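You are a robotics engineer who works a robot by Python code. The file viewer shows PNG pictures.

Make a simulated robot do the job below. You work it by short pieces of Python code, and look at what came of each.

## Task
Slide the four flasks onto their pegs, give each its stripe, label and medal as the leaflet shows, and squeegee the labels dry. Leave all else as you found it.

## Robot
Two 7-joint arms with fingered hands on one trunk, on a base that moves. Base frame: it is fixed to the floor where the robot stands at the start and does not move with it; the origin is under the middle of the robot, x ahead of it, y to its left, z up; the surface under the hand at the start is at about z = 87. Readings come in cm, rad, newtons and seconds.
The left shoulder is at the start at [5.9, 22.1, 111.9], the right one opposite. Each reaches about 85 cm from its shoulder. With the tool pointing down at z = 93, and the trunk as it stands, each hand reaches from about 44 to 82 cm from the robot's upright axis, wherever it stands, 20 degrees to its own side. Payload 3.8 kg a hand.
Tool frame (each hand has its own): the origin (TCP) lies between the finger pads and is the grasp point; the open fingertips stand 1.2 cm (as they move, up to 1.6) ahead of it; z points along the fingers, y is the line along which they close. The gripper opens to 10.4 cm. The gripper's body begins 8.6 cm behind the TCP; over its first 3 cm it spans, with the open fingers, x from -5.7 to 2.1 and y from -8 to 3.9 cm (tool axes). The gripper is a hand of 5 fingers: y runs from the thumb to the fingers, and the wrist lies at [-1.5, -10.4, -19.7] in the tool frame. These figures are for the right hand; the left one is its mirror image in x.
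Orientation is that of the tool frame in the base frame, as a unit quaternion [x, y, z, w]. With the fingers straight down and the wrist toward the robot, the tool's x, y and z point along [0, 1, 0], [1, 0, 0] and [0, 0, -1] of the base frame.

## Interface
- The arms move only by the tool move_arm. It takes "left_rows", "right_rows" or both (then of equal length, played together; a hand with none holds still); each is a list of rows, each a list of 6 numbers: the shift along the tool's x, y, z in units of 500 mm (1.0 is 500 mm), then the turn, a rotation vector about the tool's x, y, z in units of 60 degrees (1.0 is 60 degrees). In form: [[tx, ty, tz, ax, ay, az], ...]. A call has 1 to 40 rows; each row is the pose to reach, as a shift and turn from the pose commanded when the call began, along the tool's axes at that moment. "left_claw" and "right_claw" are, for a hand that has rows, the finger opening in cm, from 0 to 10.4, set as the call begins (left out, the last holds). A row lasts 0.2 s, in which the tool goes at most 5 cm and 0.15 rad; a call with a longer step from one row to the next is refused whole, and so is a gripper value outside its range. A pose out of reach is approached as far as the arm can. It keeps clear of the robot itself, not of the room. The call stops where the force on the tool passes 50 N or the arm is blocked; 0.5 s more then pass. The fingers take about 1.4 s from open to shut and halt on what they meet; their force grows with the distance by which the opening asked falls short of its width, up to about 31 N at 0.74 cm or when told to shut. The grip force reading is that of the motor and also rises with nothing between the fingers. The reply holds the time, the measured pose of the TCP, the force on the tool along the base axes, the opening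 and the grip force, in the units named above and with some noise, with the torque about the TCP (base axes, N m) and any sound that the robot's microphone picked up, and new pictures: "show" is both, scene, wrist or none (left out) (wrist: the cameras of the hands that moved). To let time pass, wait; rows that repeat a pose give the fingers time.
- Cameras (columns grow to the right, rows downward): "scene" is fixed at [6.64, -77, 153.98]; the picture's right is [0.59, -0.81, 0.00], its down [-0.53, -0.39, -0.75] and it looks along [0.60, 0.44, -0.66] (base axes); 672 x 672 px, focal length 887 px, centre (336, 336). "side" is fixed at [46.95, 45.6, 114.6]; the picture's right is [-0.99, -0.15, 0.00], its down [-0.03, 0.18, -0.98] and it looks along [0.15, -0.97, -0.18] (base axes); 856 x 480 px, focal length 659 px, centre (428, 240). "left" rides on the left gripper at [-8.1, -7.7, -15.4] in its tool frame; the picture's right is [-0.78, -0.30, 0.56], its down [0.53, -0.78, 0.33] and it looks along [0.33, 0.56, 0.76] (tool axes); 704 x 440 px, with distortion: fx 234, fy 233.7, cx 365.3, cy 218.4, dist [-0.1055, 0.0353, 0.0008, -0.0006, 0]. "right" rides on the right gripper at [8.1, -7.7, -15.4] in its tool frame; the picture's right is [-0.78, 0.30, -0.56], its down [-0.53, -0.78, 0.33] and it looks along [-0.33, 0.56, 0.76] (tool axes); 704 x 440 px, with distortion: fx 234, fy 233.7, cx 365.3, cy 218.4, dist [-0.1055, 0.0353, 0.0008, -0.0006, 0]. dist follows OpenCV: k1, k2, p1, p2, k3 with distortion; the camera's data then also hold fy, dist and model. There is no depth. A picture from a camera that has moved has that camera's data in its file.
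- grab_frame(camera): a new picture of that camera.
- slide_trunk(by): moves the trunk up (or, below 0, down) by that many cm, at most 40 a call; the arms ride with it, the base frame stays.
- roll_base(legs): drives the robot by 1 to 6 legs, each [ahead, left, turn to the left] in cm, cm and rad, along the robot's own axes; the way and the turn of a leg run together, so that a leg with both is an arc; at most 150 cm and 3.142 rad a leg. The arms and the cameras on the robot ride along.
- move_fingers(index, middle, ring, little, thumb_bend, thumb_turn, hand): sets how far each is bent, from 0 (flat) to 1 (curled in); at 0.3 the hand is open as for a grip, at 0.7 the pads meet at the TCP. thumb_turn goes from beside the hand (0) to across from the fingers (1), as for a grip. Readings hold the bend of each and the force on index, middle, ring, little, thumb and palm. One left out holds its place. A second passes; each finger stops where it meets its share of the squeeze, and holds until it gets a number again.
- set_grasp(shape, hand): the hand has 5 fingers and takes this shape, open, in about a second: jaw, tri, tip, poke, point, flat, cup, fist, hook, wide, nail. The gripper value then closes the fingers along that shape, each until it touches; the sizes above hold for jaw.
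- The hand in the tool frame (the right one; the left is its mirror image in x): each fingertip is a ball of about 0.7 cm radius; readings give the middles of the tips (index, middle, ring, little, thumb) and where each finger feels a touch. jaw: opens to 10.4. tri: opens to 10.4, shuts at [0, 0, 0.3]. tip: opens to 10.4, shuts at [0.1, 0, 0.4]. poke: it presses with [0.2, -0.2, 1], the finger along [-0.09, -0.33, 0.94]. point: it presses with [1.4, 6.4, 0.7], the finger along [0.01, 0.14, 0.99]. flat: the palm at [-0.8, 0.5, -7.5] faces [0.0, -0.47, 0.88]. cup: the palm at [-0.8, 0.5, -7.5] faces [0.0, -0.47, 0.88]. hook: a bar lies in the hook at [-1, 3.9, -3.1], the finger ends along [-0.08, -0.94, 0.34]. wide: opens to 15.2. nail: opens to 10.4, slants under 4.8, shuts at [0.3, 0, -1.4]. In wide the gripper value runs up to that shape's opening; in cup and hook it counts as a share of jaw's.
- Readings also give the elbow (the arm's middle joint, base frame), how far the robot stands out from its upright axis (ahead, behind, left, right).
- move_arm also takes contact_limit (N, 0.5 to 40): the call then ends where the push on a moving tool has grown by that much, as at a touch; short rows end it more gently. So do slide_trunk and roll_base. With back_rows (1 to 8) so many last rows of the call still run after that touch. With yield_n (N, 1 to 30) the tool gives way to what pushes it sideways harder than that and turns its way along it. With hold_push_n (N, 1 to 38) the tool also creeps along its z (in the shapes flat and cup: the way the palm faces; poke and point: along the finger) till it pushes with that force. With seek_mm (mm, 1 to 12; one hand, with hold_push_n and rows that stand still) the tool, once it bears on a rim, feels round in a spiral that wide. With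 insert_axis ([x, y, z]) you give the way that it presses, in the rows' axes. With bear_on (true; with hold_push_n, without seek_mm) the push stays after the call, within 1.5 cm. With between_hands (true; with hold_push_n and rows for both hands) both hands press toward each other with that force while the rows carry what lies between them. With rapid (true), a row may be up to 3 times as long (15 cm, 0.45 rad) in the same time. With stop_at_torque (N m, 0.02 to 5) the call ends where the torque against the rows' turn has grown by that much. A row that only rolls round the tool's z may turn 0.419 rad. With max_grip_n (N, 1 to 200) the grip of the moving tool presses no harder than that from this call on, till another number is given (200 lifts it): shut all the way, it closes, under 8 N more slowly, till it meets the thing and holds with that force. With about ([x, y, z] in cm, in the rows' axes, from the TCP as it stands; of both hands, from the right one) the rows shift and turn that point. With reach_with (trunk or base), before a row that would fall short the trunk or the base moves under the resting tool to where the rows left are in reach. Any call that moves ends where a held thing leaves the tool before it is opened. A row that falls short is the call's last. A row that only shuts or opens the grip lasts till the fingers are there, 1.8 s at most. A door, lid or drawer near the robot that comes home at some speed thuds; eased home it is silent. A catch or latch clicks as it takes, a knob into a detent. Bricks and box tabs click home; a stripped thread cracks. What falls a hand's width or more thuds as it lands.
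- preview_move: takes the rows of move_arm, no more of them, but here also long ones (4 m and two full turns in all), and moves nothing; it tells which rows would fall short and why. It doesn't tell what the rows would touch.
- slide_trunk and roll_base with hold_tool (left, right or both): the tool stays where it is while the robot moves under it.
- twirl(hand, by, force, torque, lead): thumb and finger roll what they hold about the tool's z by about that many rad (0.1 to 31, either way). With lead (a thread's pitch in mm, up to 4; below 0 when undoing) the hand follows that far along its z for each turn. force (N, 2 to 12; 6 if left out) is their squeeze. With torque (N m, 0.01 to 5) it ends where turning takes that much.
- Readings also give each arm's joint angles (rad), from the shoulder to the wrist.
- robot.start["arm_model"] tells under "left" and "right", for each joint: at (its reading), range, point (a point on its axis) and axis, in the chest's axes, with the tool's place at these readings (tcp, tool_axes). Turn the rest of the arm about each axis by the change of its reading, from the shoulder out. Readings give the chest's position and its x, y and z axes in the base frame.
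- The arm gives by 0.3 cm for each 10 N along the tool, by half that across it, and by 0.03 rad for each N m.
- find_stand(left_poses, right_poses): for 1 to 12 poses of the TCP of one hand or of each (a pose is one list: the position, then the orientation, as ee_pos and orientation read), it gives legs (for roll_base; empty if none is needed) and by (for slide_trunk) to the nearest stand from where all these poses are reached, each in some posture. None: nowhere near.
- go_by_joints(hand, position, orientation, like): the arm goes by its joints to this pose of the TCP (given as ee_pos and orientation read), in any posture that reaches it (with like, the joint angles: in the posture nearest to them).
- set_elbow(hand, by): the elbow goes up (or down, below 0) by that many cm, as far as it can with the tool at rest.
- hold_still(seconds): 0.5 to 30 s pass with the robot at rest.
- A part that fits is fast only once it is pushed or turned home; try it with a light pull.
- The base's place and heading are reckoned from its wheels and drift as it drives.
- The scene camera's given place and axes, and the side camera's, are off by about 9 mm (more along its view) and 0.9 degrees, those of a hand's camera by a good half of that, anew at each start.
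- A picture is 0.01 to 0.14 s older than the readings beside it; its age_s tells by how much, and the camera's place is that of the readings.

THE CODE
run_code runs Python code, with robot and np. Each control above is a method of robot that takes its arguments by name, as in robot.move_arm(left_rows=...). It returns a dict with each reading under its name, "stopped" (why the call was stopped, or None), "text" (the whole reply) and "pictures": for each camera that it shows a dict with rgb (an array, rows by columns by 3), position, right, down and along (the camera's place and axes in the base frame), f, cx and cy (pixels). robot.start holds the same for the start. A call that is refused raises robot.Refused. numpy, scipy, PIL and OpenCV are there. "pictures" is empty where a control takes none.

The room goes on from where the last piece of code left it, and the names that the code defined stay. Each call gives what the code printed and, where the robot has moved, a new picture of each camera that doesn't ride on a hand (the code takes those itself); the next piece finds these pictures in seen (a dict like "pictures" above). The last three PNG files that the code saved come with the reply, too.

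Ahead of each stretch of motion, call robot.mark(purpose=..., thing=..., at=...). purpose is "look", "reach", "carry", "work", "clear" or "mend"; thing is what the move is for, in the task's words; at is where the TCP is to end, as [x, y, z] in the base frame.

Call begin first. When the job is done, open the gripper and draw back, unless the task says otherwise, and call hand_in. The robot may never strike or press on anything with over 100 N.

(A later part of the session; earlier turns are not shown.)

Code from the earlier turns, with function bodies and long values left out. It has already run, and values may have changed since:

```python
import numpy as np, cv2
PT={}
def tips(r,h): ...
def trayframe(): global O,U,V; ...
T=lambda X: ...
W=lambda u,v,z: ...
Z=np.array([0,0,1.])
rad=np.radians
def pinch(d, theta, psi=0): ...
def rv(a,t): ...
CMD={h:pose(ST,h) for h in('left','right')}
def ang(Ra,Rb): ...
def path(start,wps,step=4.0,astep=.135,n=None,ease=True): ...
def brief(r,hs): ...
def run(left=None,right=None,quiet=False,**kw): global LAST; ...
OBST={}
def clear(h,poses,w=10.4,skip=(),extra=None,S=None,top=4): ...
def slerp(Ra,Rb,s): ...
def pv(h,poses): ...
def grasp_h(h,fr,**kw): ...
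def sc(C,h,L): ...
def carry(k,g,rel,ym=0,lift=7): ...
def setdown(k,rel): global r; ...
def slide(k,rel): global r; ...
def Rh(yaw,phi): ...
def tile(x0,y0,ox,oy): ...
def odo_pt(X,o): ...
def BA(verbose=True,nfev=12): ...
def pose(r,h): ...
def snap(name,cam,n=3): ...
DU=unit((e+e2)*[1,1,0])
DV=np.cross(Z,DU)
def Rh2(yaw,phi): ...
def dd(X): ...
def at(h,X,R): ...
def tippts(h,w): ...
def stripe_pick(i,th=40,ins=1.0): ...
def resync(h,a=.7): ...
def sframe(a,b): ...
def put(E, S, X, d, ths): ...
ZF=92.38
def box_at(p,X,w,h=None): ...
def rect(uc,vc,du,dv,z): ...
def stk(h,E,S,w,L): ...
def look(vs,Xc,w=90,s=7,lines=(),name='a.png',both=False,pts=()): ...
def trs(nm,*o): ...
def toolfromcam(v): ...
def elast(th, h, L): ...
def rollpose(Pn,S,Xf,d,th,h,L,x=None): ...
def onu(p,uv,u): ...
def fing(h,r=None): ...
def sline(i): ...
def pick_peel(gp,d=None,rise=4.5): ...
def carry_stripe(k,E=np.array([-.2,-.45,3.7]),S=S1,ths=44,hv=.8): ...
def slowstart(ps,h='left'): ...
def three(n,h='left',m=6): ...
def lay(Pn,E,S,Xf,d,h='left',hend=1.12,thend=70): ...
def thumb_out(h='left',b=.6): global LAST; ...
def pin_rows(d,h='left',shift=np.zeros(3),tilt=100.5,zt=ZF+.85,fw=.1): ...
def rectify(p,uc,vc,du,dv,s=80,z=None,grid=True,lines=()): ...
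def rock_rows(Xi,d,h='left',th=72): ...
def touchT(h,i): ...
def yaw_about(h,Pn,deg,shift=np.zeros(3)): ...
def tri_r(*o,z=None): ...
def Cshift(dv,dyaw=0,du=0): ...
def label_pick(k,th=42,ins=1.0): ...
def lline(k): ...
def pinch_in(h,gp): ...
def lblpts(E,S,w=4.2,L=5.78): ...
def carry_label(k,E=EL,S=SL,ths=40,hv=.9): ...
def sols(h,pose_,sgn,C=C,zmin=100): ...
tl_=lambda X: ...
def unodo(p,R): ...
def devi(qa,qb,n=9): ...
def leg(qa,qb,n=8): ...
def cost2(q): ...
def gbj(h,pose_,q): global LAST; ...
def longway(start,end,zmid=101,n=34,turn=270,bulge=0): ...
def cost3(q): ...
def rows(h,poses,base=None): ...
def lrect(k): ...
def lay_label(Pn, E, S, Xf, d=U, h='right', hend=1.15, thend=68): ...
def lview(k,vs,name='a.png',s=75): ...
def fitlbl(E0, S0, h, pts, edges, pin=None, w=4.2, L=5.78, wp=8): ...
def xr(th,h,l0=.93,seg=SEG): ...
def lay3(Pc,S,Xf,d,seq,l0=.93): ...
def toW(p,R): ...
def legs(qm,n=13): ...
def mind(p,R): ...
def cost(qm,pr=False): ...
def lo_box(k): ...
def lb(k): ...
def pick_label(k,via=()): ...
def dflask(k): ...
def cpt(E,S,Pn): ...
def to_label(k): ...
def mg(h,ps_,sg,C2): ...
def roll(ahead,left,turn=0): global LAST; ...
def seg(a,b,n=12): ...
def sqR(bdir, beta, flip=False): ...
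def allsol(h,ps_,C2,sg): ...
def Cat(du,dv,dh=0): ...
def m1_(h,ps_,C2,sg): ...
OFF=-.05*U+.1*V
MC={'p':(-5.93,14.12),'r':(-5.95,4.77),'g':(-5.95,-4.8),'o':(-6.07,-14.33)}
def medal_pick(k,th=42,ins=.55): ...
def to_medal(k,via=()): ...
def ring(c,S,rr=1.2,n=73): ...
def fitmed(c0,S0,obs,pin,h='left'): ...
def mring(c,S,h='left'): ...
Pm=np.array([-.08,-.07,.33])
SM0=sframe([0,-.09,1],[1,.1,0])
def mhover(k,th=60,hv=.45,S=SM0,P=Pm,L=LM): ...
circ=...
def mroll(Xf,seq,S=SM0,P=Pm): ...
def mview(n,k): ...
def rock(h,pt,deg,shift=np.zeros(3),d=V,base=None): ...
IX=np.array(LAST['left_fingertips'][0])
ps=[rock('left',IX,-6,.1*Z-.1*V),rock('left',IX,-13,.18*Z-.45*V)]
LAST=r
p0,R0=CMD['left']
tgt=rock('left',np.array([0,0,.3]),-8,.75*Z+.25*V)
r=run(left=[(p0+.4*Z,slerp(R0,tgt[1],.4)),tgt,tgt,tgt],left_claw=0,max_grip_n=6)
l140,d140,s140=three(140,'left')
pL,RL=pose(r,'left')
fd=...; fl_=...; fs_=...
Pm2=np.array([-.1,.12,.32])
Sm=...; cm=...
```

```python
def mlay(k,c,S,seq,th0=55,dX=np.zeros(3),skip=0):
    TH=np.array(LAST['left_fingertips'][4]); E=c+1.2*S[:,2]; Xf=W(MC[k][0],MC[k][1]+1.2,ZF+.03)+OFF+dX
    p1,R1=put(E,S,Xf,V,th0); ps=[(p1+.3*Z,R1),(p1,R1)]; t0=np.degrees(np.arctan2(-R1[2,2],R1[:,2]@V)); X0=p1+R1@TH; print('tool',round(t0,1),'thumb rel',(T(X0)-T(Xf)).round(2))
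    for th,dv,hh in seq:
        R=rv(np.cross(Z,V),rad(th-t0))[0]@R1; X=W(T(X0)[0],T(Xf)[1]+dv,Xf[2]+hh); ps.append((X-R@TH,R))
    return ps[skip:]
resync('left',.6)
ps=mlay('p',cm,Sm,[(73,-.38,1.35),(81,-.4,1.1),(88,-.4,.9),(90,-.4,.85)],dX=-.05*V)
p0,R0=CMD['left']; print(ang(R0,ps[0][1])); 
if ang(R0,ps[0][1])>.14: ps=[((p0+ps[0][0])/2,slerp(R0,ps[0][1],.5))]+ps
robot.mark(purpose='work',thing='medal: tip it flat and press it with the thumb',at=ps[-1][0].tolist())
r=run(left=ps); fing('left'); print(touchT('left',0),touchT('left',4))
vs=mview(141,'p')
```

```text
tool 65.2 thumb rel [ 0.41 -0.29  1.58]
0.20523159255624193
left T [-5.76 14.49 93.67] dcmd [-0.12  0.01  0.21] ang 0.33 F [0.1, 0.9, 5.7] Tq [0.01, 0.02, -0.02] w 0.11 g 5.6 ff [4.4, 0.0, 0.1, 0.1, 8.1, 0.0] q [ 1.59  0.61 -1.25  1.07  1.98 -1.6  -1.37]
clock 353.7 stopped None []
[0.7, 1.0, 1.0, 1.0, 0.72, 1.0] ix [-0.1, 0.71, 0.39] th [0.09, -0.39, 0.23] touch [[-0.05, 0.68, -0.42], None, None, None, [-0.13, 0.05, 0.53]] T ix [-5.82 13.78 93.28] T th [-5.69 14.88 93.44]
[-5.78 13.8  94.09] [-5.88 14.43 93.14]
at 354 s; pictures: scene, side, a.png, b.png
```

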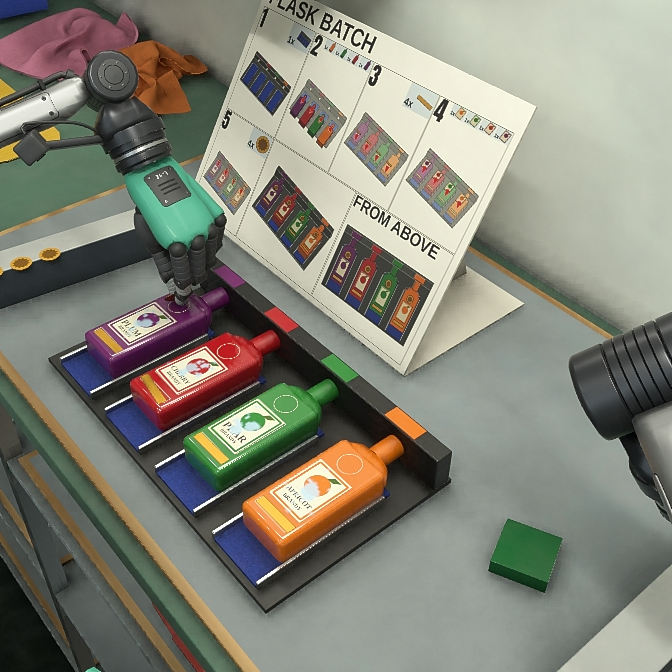

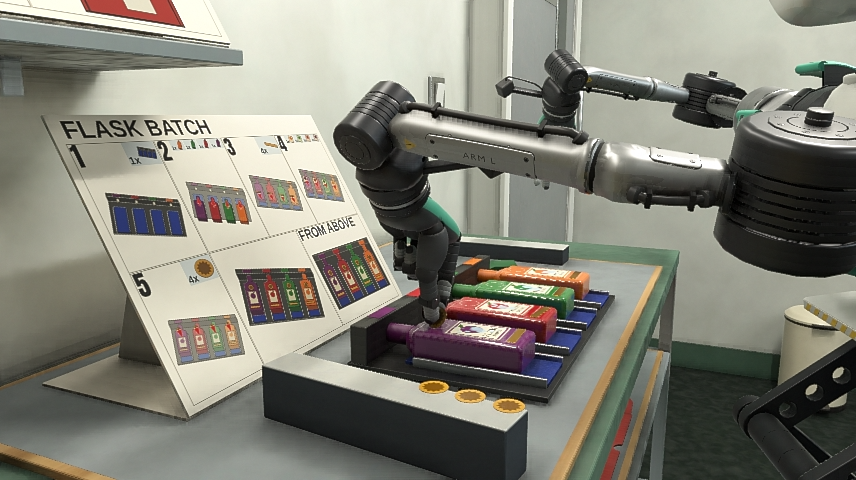

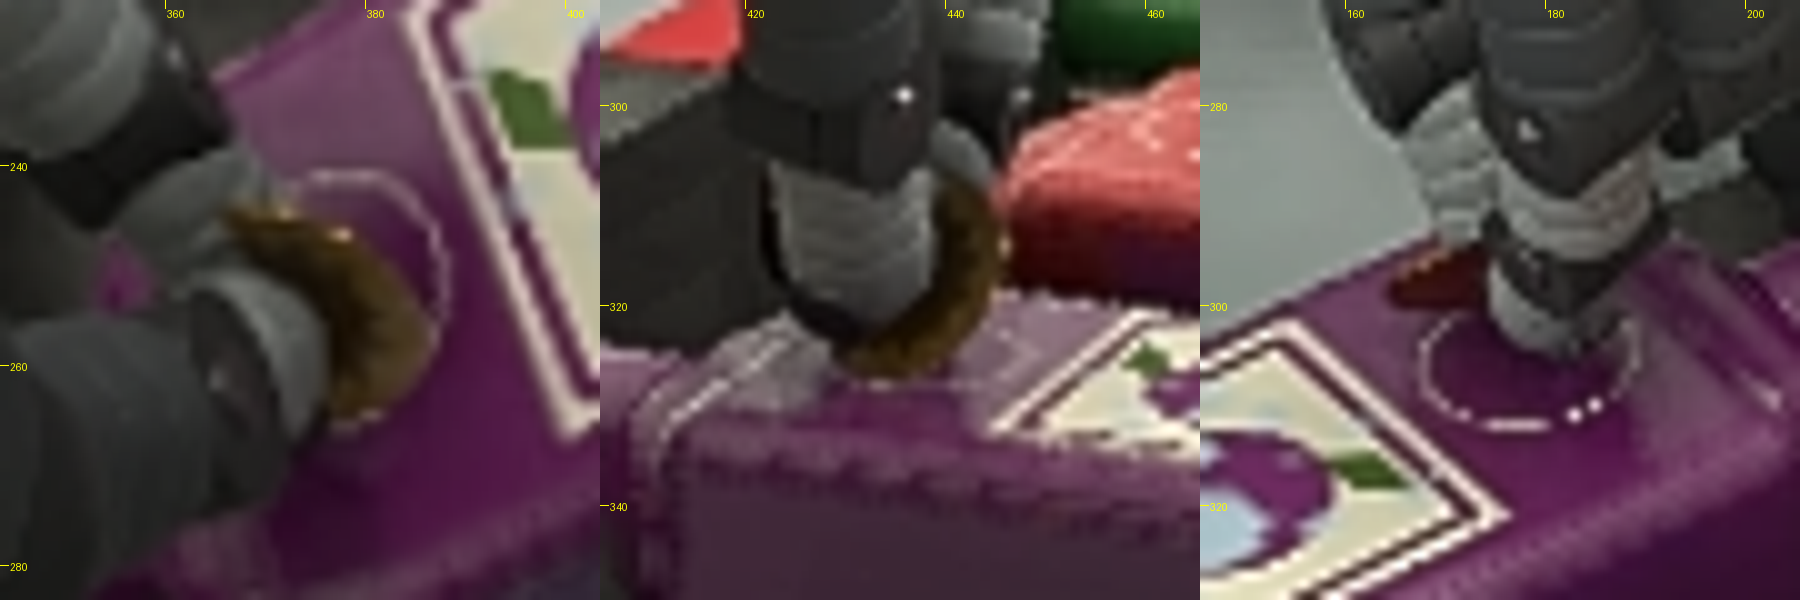

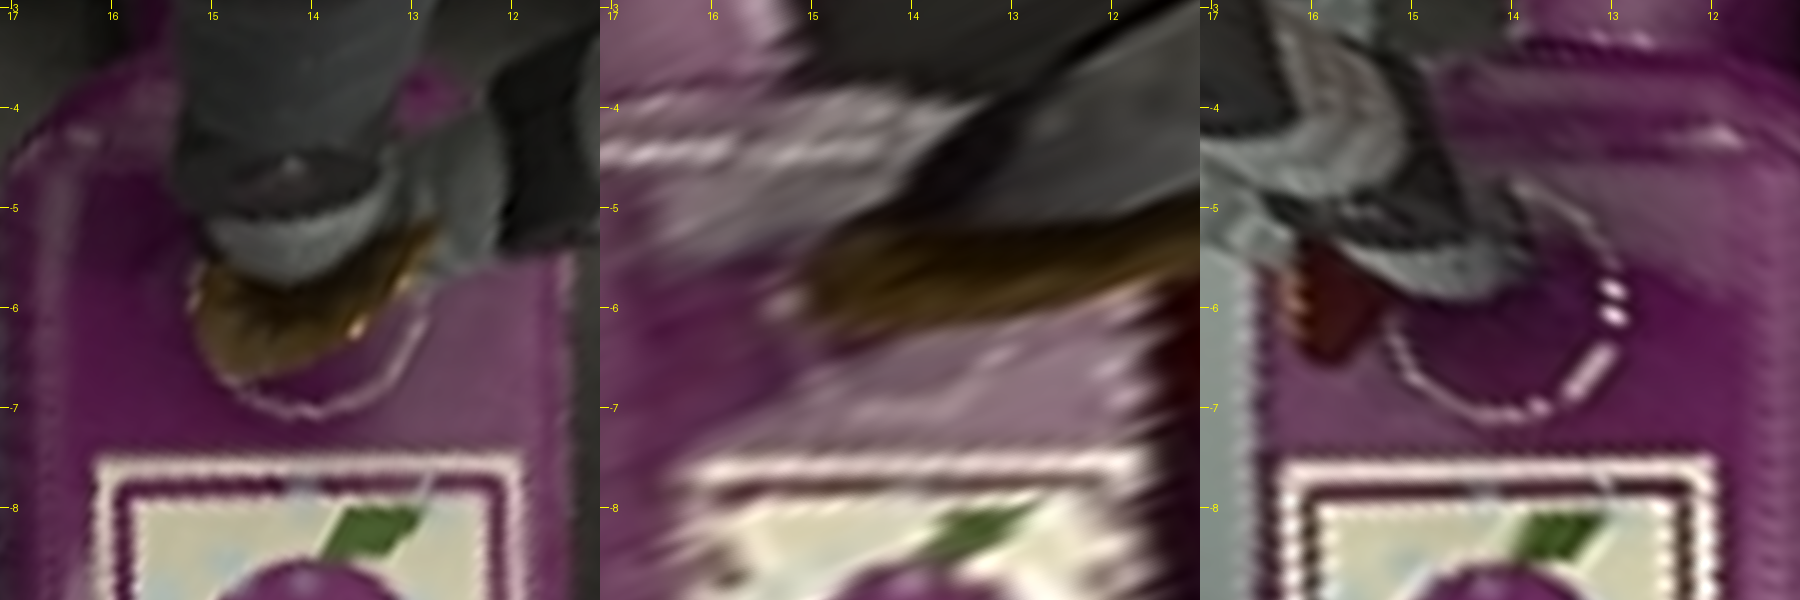

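```python
r=robot.move_fingers(index=.61,hand='left'); LAST=r; fing('left'); brief(r,['left']); print(touchT('left',0),touchT('left',4))
vs=mview(142,'p')
```

```text
[0.64, 1.0, 1.0, 1.0, 0.71, 1.0] ix [-0.1, 1.27, 0.38] th [0.21, -0.36, 0.22] touch [[-0.18, 1.35, 0.66], None, None, None, [0.01, 0.16, 0.6]] T ix [-5.57 13.15 93.06] T th [-5.34 14.8  93.23]
left T [-5.53 14.42 93.45] dcmd [ 0.08 -0.11 -0.01] ang 0.38 F [-0.3, 1.0, 2.3] Tq [-0.01, 0.01, -0.04] w 0.22 g 1.9 ff [2.2, 0.0, 0.0, 0.0, 1.1, 0.0] q [ 1.59  0.61 -1.25  1.07  1.98 -1.6  -1.37]
clock 354.9 stopped None []
[-5.65 13.07 92.78] [-5.51 14.27 92.85]
at 355 s; pictures: scene, side, a.png, b.png
```

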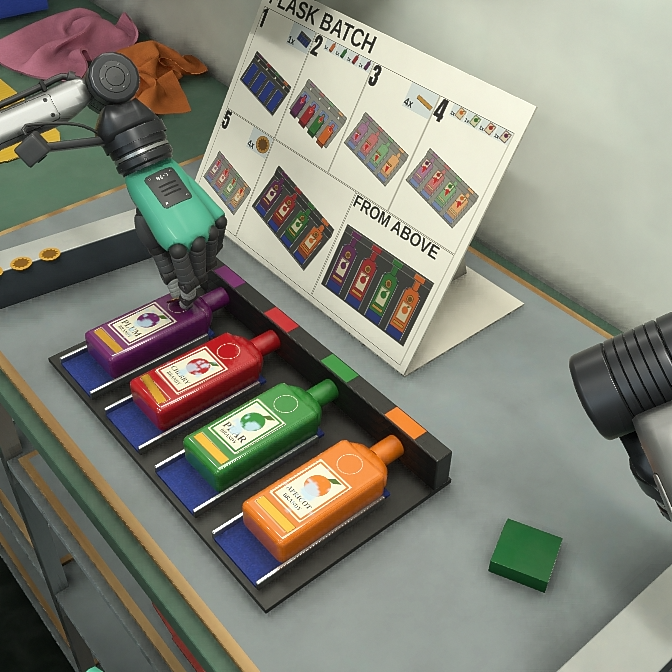

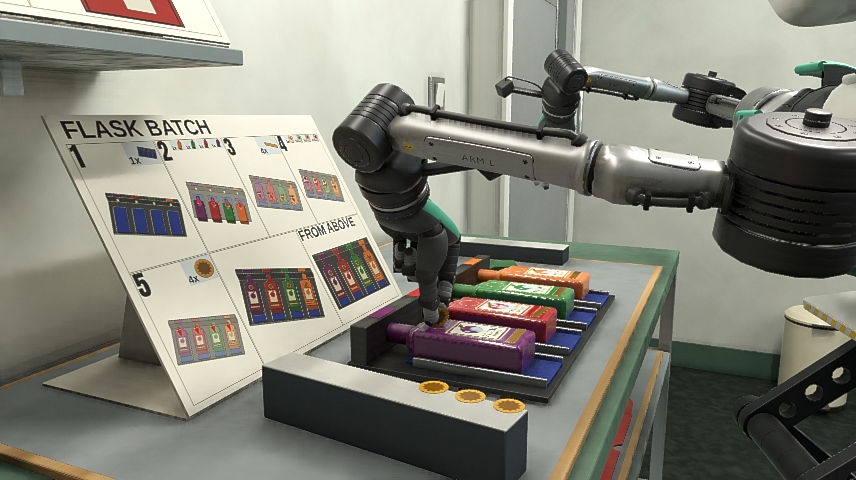

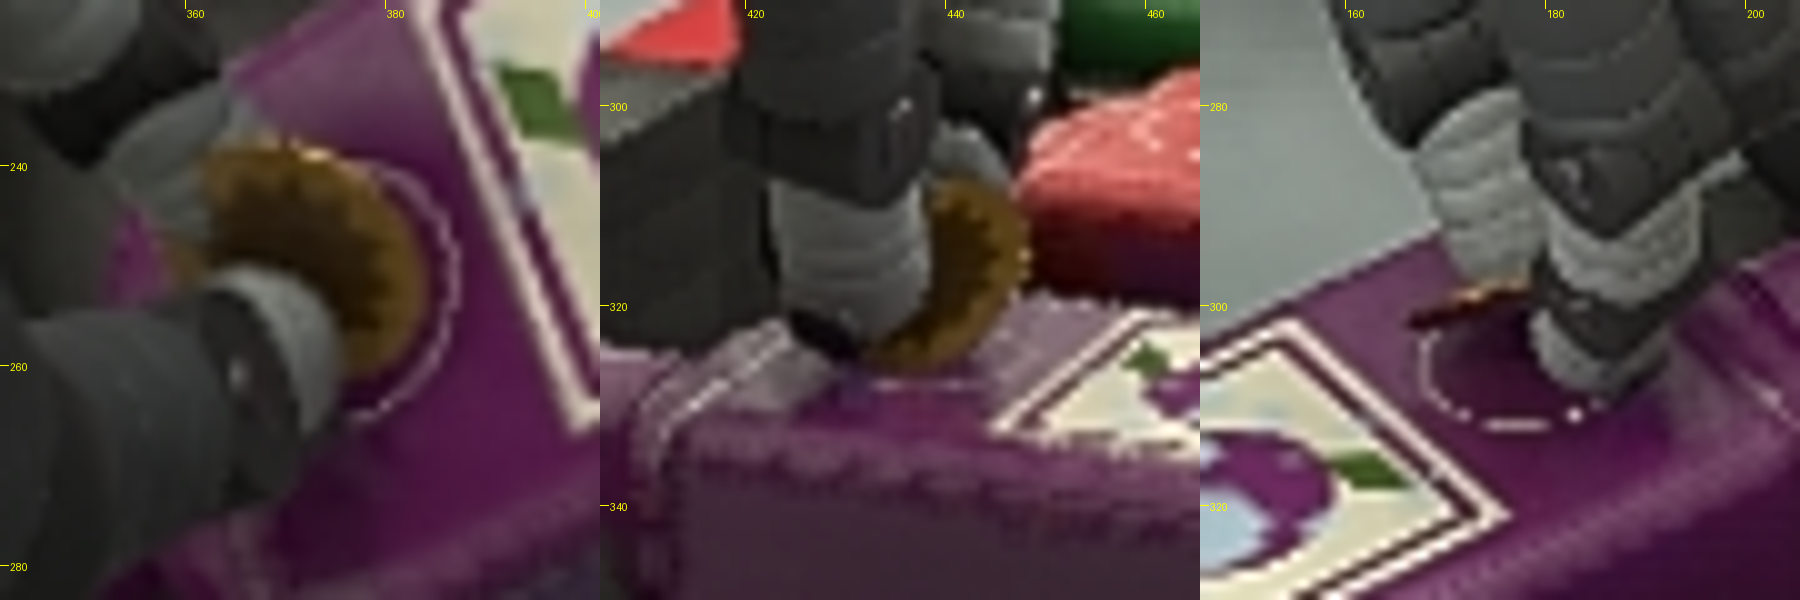

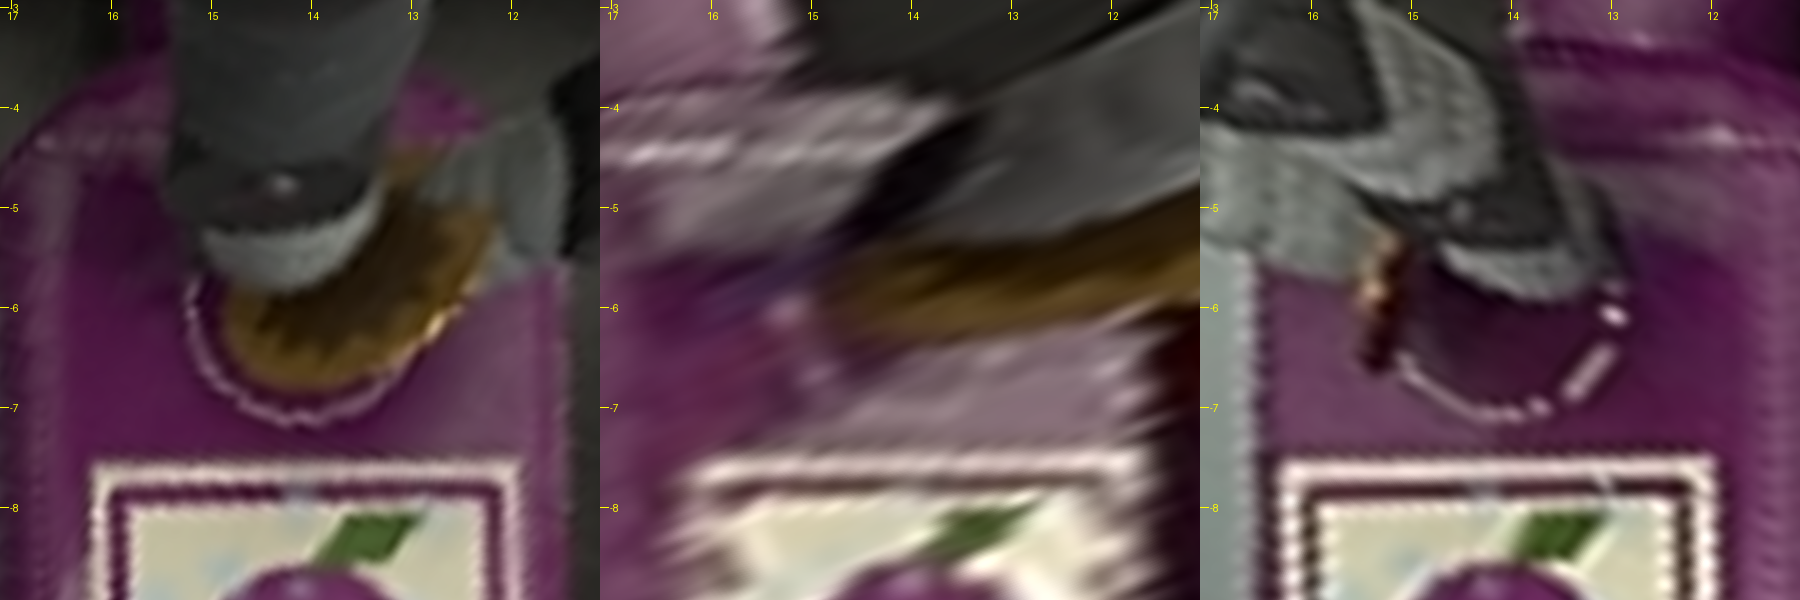

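```python
robot.mark(purpose='mend',thing='medal: grip it anew at the dispenser',at=W(-9.5,29.2,93.3).tolist())
resync('left',.5); p0,R0=CMD['left']
a=rock('left',np.array([0,0,.3]),-4,.6*Z+.1*V); b=rock('left',np.array([0,0,.3]),-11,1.6*Z+.4*V)
r=run(left=[a,b],quiet=True); print(r['stopped']); fing('left')
Rd=pinch(DV,50); hvd=(np.array([*PT['m1'][:2],0])+OFF-1.15*DV+95.2*Z,Rd)
ps=path(CMD['left'],[(W(-6.5,17.5,97.2),slerp(CMD['left'][1],Rd,.3)),(W(-8.8,26,96.8),slerp(CMD['left'][1],Rd,.9)),hvd],step=3.2)
clear('left',ps,S=tippts('left',0)); print(pv('left',ps))
r=run(left=[CMD['left']],left_claw=0,max_grip_n=6); fing('left')
l143,d143,s143=three(143,'left'); pL,RL=pose(r,'left')
fl_,fd,fs_=look([l143,d143,s143],pL+RL@np.array([0,-.2,.8]),w=60,s=10,lines=[mring(cm,Sm)],both=True)
```

```text
None
[0.6, 1.0, 1.0, 1.0, 0.72, 1.0] ix [-0.03, 1.91, 0.46] th [0.1, -0.39, 0.16] touch [[0.07, 1.7, -0.4], None, None, None, None] T ix [-5.62 13.1  94.12] T th [-5.6  15.3  94.86]
clear left 7 rows [(1.25, 'disp', 6, (-0.0, 0.7, 0.4)), (2.6, 'fp', 0, (-0.0, 0.7, 0.4)), (3.69, 'np', 0, (-0.0, 0.7, 0.4)), (5.28, 'tray', 0, (-0.0, 0.7, 0.4))]
every row is in reach
left T [-5.64 14.9  95.17] dcmd [-0.03  0.11  0.12] ang 0.22 F [0.2, -0.2, -0.2] Tq [-0.01, 0.03, 0.01] w 0.86 g 6.2 ff [2.1, 0.0, 0.0, 0.0, 1.4, 0.0] q [ 1.67  0.59 -1.3   1.14  1.85 -1.62 -1.28]
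clock 356.7 stopped None []
[0.68, 0.96, 0.98, 0.99, 0.71, 1.0] ix [-0.02, 1.2, 0.23] th [0.03, 0.01, 0.08] touch [[-0.14, 0.82, 0.05], None, None, None, [-0.09, 0.62, 0.41]] T ix [-5.61 13.77 94.71] T th [-5.61 14.91 95.09]
at 357 s; pictures: scene, side, a.png
```

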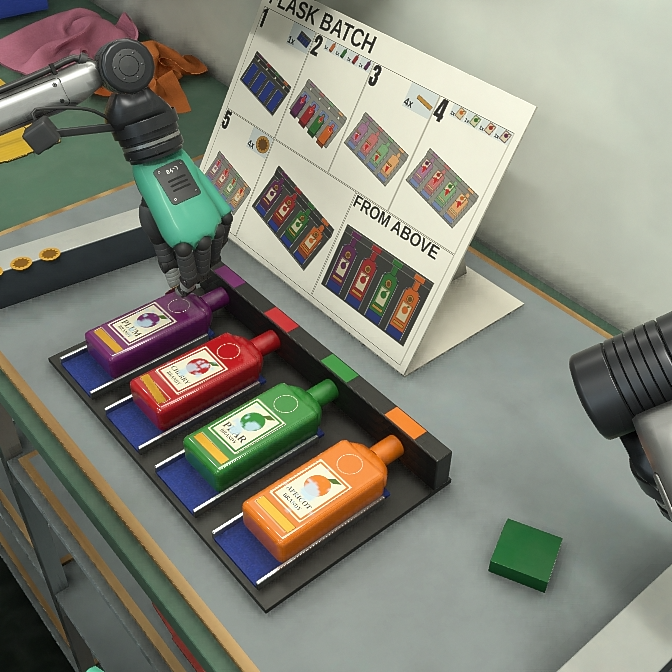

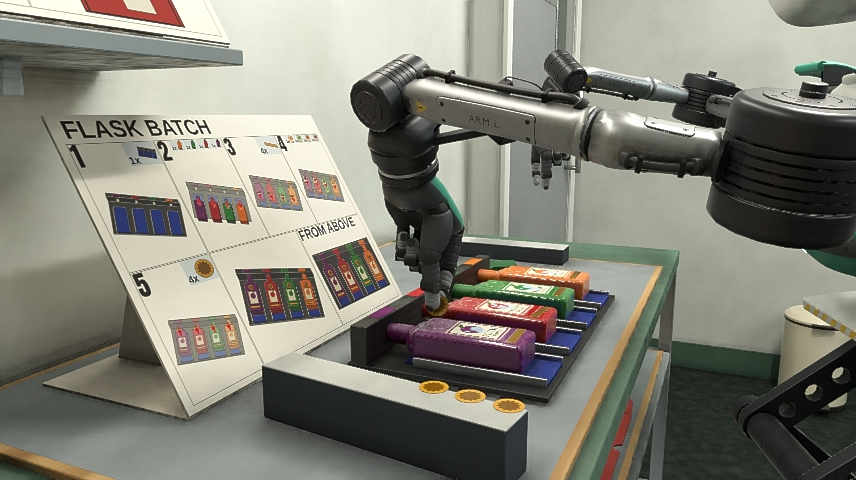

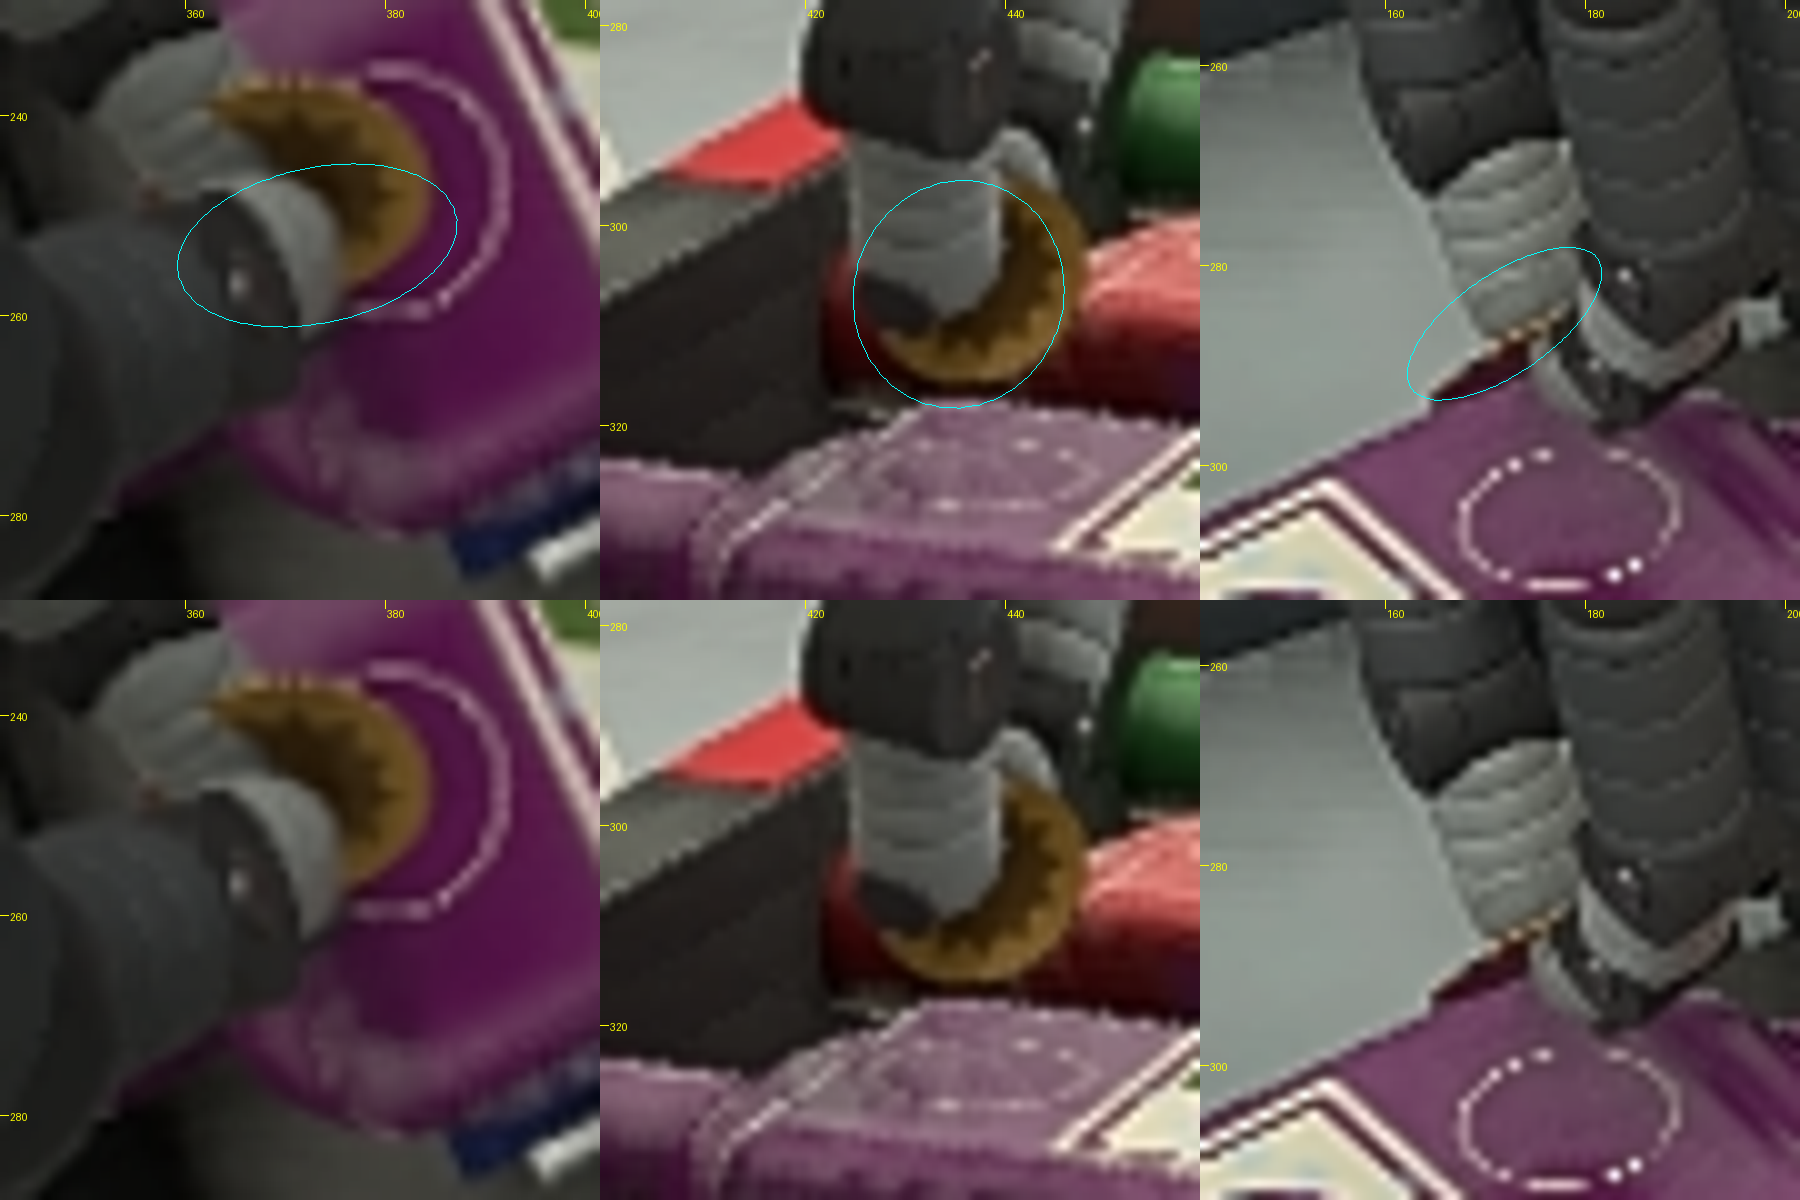

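```python
hvd=(hvd[0]+.4*DU,hvd[1])
ps=path(CMD['left'],[(W(-6.5,18,97.2),slerp(CMD['left'][1],Rd,.3)),(W(-8.5,26,96.8),slerp(CMD['left'][1],Rd,.9)),hvd],step=3.2)
r=run(left=ps); fing('left')
l144,d144,s144=three(144,'left'); pL,RL=pose(r,'left')
fl_,fd,fs_=look([l144,d144,s144],pL+RL@np.array([0,-.2,.8]),w=60,s=10)
print(OBST['disp'],DU,DV)
```

```text
left T [-9.24 29.21 95.06] dcmd [ 0.04  0.2  -0.14] ang 0.14 F [0.1, 0.2, 0.0] Tq [-0.02, 0.03, -0.01] w 0.6 g 5.9 ff [2.8, 0.0, 0.1, 0.0, 2.1, 0.0] q [ 1.78  0.77 -1.48  1.3   1.51 -1.69 -1.49]
clock 358.6 stopped None []
[0.67, 1.0, 1.0, 1.0, 0.7, 1.0] ix [-0.14, 1.24, 0.3] th [-0.05, 0.08, 0.16] touch [[-0.11, 0.8, 0.15], None, None, None, [-0.13, 0.61, 0.4]] T ix [-9.47 28.48 94.03] T th [-9.29 29.26 94.89]
(array([58.99, -4.12, 90.42]), array([[ 0.93, -0.38,  0.  ],
       [ 0.38,  0.93, -0.  ],
       [ 0.  ,  0.  ,  1.  ]]), array([11.7 ,  1.9 ,  2.45])) [ 0.93 -0.38  0.  ] [ 0.38  0.93 -0.  ]
at 359 s; pictures: scene, side, a.png
```

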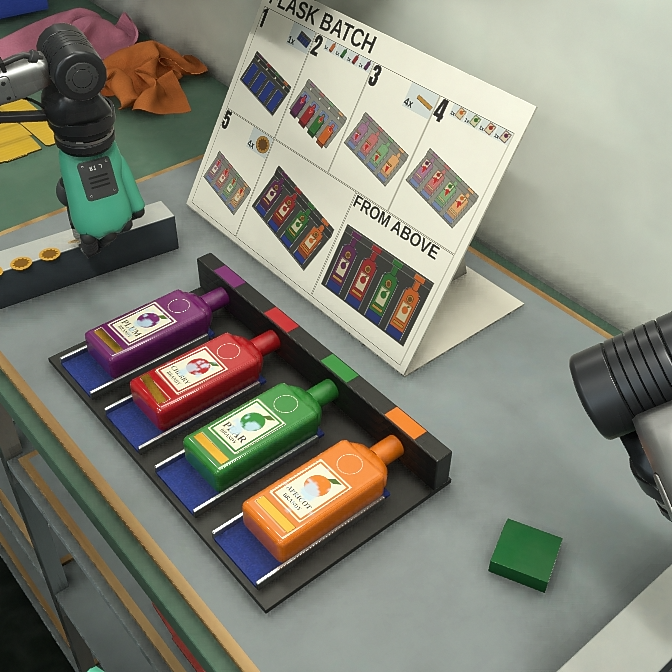

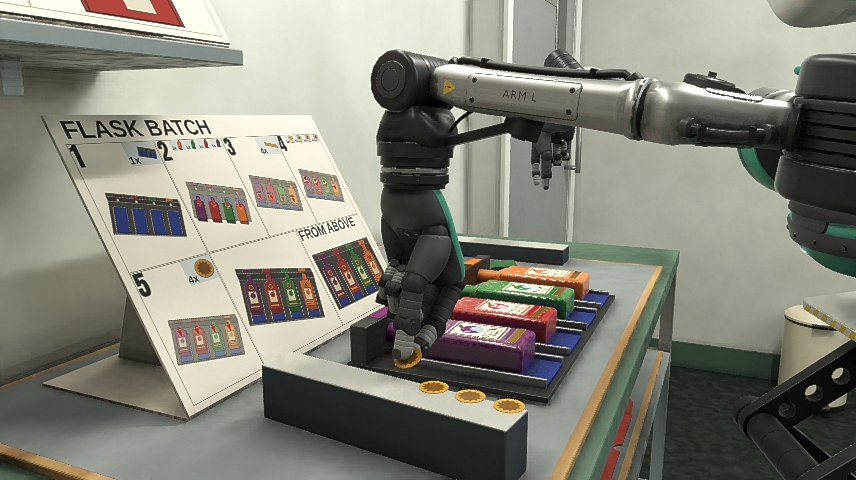

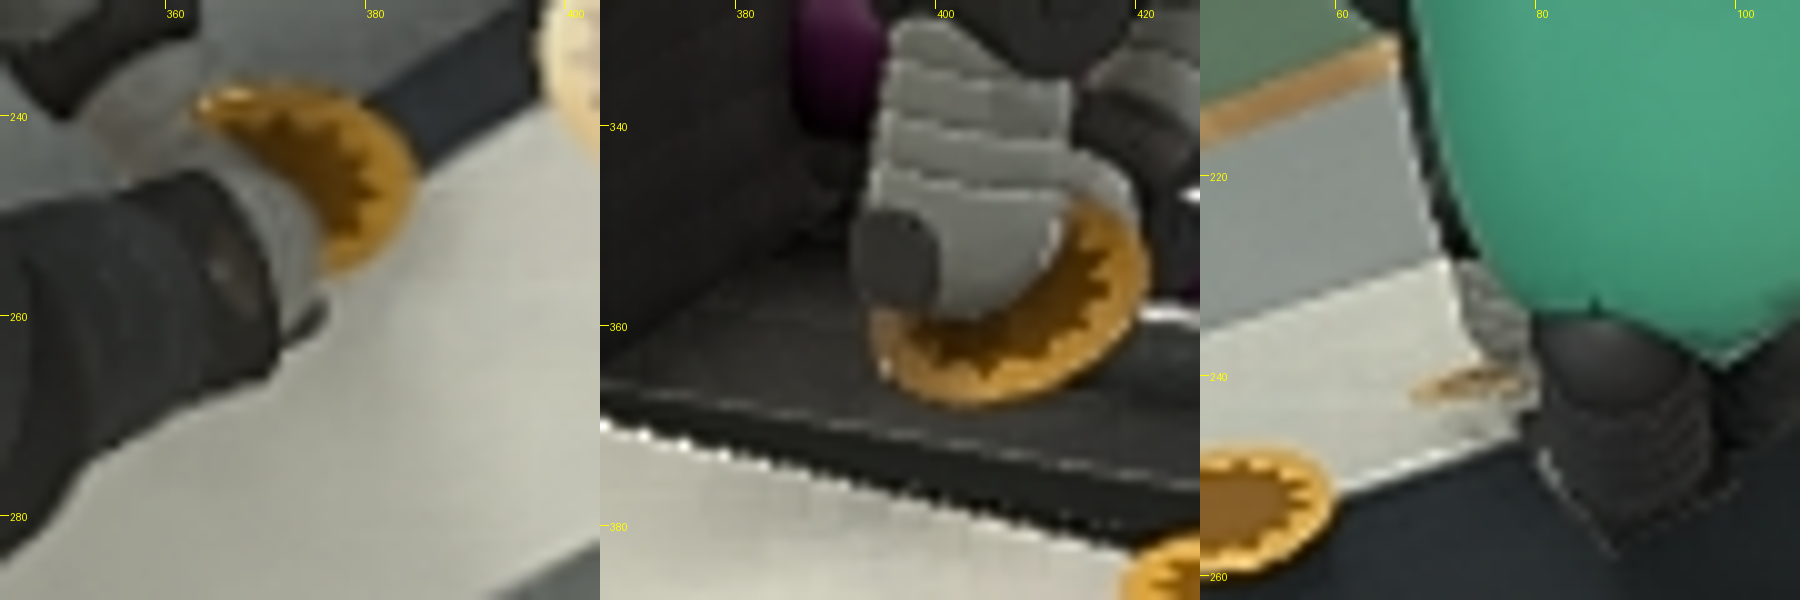

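```python
Pm3=np.array([-.12,.7,.28])
cm,Sm=fitmed(np.array([-.4,.6,.5]),sframe([0,-.4,1],[1,0,0]),[(l144,[fl_(*x) for x in ((200,97),(280,82),(360,103),(417,175),(400,235),(335,280))]),(d144,[fd(*x) for x in ((868,330),(890,385),(970,405),(1070,380),(1135,320),(1147,255),(1110,205))]),(s144,[fs_(1410,398)])],Pm3)
look([l144,d144,s144],pL+RL@np.array([0,-.2,.8]),w=60,s=10,lines=[mring(cm,Sm)]);
ED=OBST['disp'][0]-1.9*DV  # a point of the dispenser's near edge
def D_(X): X=np.array(X); return np.array([(X-PT['m1'])@DU,(X-ED-OFF)@DV,X[2]]).round(2)
t=tips(LAST,'left'); print('centre',D_(pL+RL@cm),'far',D_(pL+RL@(cm+1.2*Sm[:,2])),'ix',D_(t[0]),'th',D_(t[4]),'m1 was',D_(PT['m1']+OFF),'tilt',np.degrees(np.arcsin(-(RL@Sm[:,2])[2])))
for nm,i in (('ix',0),('th',4)): x=np.array(LAST['left_fingertips'][i])-(cm+1.2*Sm[:,2]); print(nm,'s',(-x@Sm[:,2]).round(2),'n',(x@Sm[:,1]).round(2),'side',(x@Sm[:,0]).round(2))
```

```text
res [ 0.5  0.2  0.1  0.1  0.1  0.2  0.6  0.7  0.   0.1  0.1  0.1  0.8  0.2  0.2  0.   0.  -0.1  0.   0. ]
c [-0.34  0.67  0.29] b [1.   0.03 0.01] a [ 0.   -0.41  0.91] pinch->centre 0.02 side 0.22 T [-9.62 28.93 94.41]
centre [-0.04 -1.09 94.41] far [-0.04 -0.02 93.88] ix [ 0.16 -1.53 94.03] th [ 0.25 -0.73 94.89] m1 was [-0.06  0.18 93.01] tilt 25.9719923138936
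ix s 1.42 n 0.52 side 0.22
th s 1.08 n -0.6 side 0.27
at 359 s; pictures: a.png
```

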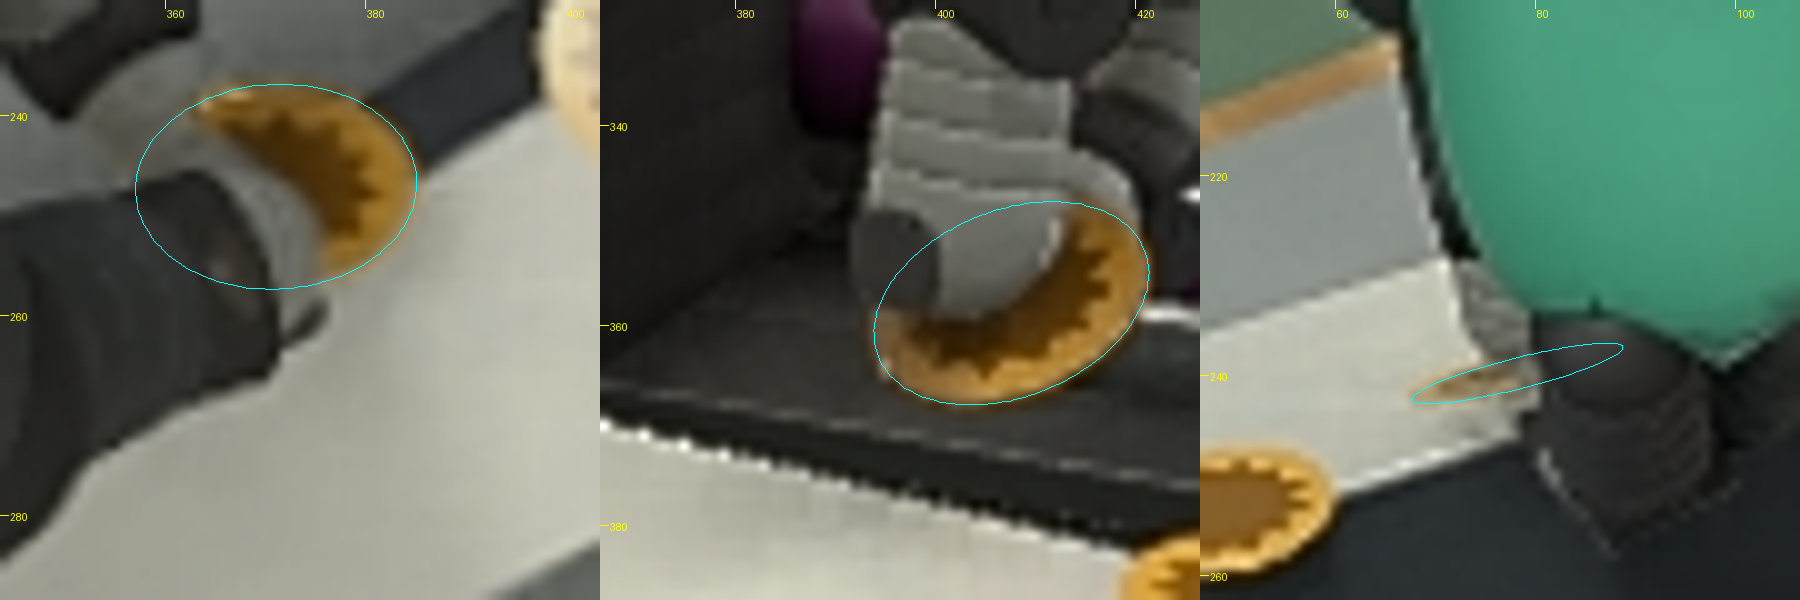

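```python
resync('left',.7); p0,R0=CMD['left']
def WD(a,b,z): X=PT['m1']+a*DU; X=X+DV*(b-(X-ED-OFF)@DV); X[2]=z; return X
E=cm+1.2*Sm[:,2]; p1=WD(0.1,.88,92.97)-R0@E
r=run(left=[(p0+(p1-p0)*np.array([.8,.8,.35]),R0),(p1+.15*Z,R0),(p1,R0)]); fing('left')
r=robot.move_fingers(thumb_bend=.69,hand='left'); LAST=r; fing('left'); t=tips(r,'left'); print(D_(t[0]),D_(t[4]))
l145,d145,s145=three(145,'left'); pL,RL=pose(r,'left')
edge=[WD(-2,0,92.87),WD(2,0,92.87)]
fl_,fd,fs_=look([l145,d145,s145],WD(0,0,93.2),w=60,s=10,lines=[edge])
```

```text
left T [-8.98 30.1  94.19] dcmd [0.02 0.02 0.04] ang 0.23 F [-0.4, -0.6, 0.0] Tq [0.0, 0.03, 0.0] w 0.6 g 5.8 ff [3.4, 0.0, 0.0, 0.1, 2.3, 0.1] q [ 1.76  0.76 -1.48  1.26  1.5  -1.67 -1.52]
clock 359.4 stopped None []
[0.67, 1.0, 1.0, 1.0, 0.7, 1.0] ix [-0.14, 1.24, 0.3] th [-0.05, 0.08, 0.16] touch [[-0.09, 0.98, 0.2], None, None, None, [-0.08, 0.71, 0.43]] T ix [-9.21 29.36 93.16] T th [-9.02 30.15 94.02]
[0.65, 1.0, 1.0, 1.0, 0.7, 1.0] ix [-0.12, 1.22, 0.35] th [-0.03, 0.13, 0.16] touch [[-0.07, 0.9, 0.18], None, None, None, [-0.09, 0.72, 0.39]] T ix [-9.17 29.38 93.16] T th [-8.99 30.08 94.  ]
[ 0.35 -0.59 93.16] [ 0.44  0.12 94.  ]
at 361 s; pictures: scene, side, a.png
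```

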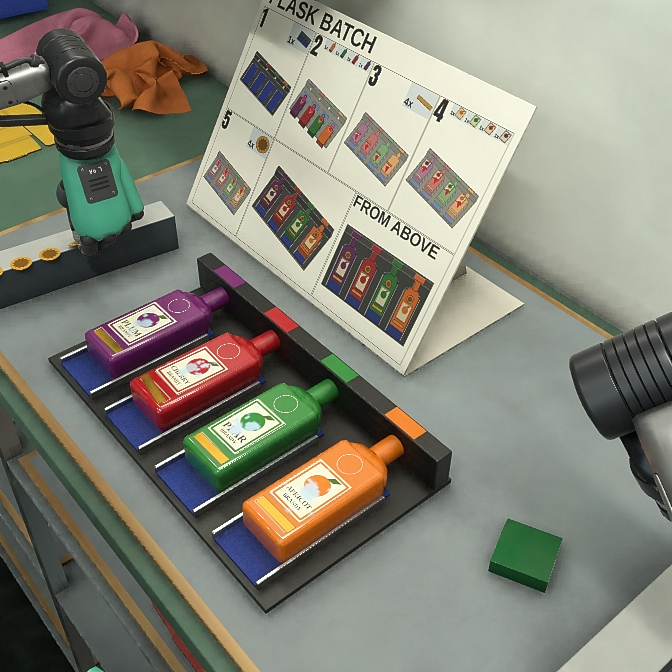

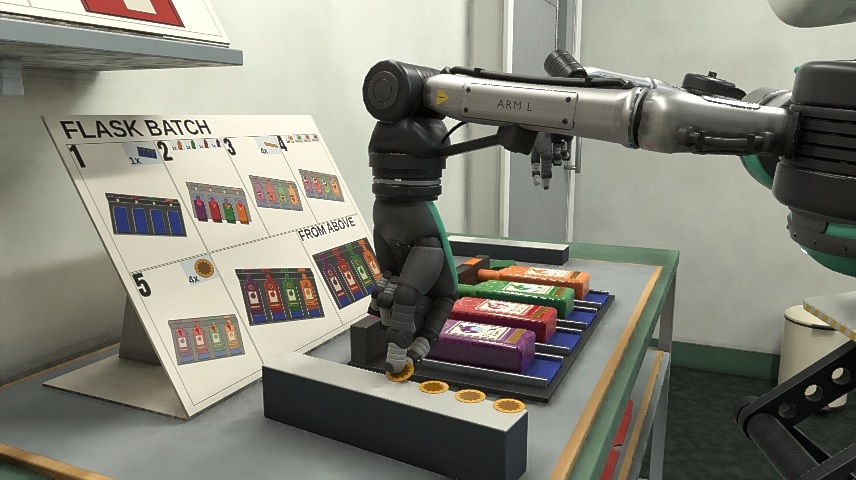

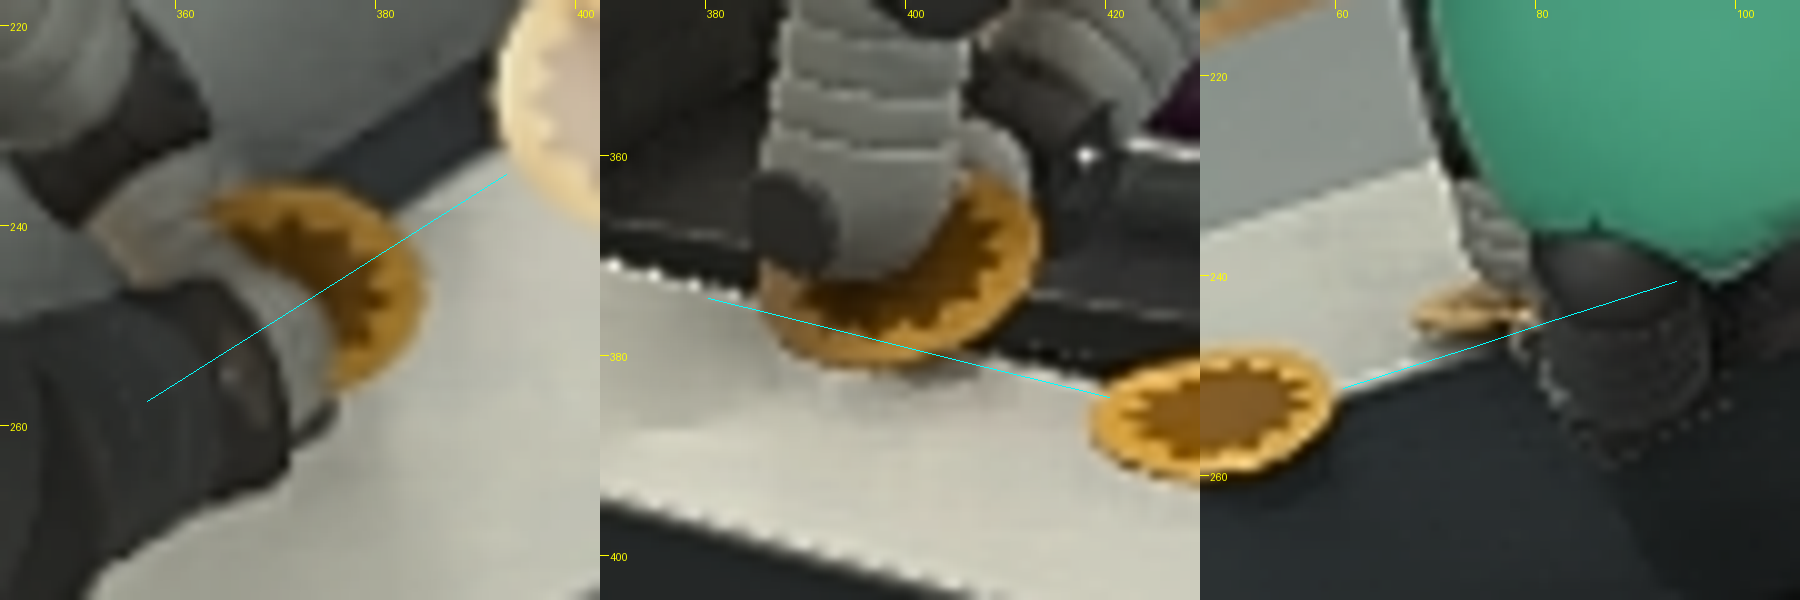

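```python
r=robot.move_fingers(thumb_bend=.645,hand='left'); LAST=r; fing('left'); t=tips(r,'left'); print(D_(t[0]),D_(t[4]))
l146,d146,s146=three(146,'left'); pL,RL=pose(r,'left')
fl_,fd,fs_=look([l146,d146,s146],WD(0,0,93.2),w=60,s=10,lines=[edge])
```

```text
[0.66, 1.0, 1.0, 1.0, 0.68, 1.0] ix [-0.23, 1.28, 0.34] th [-0.12, -0.65, 0.2] touch None T ix [-9.28 29.34 93.12] T th [-9.   30.71 94.46]
[ 0.24 -0.64 93.12] [ 0.35  0.75 94.46]
at 362 s; pictures: scene, side, a.png
```

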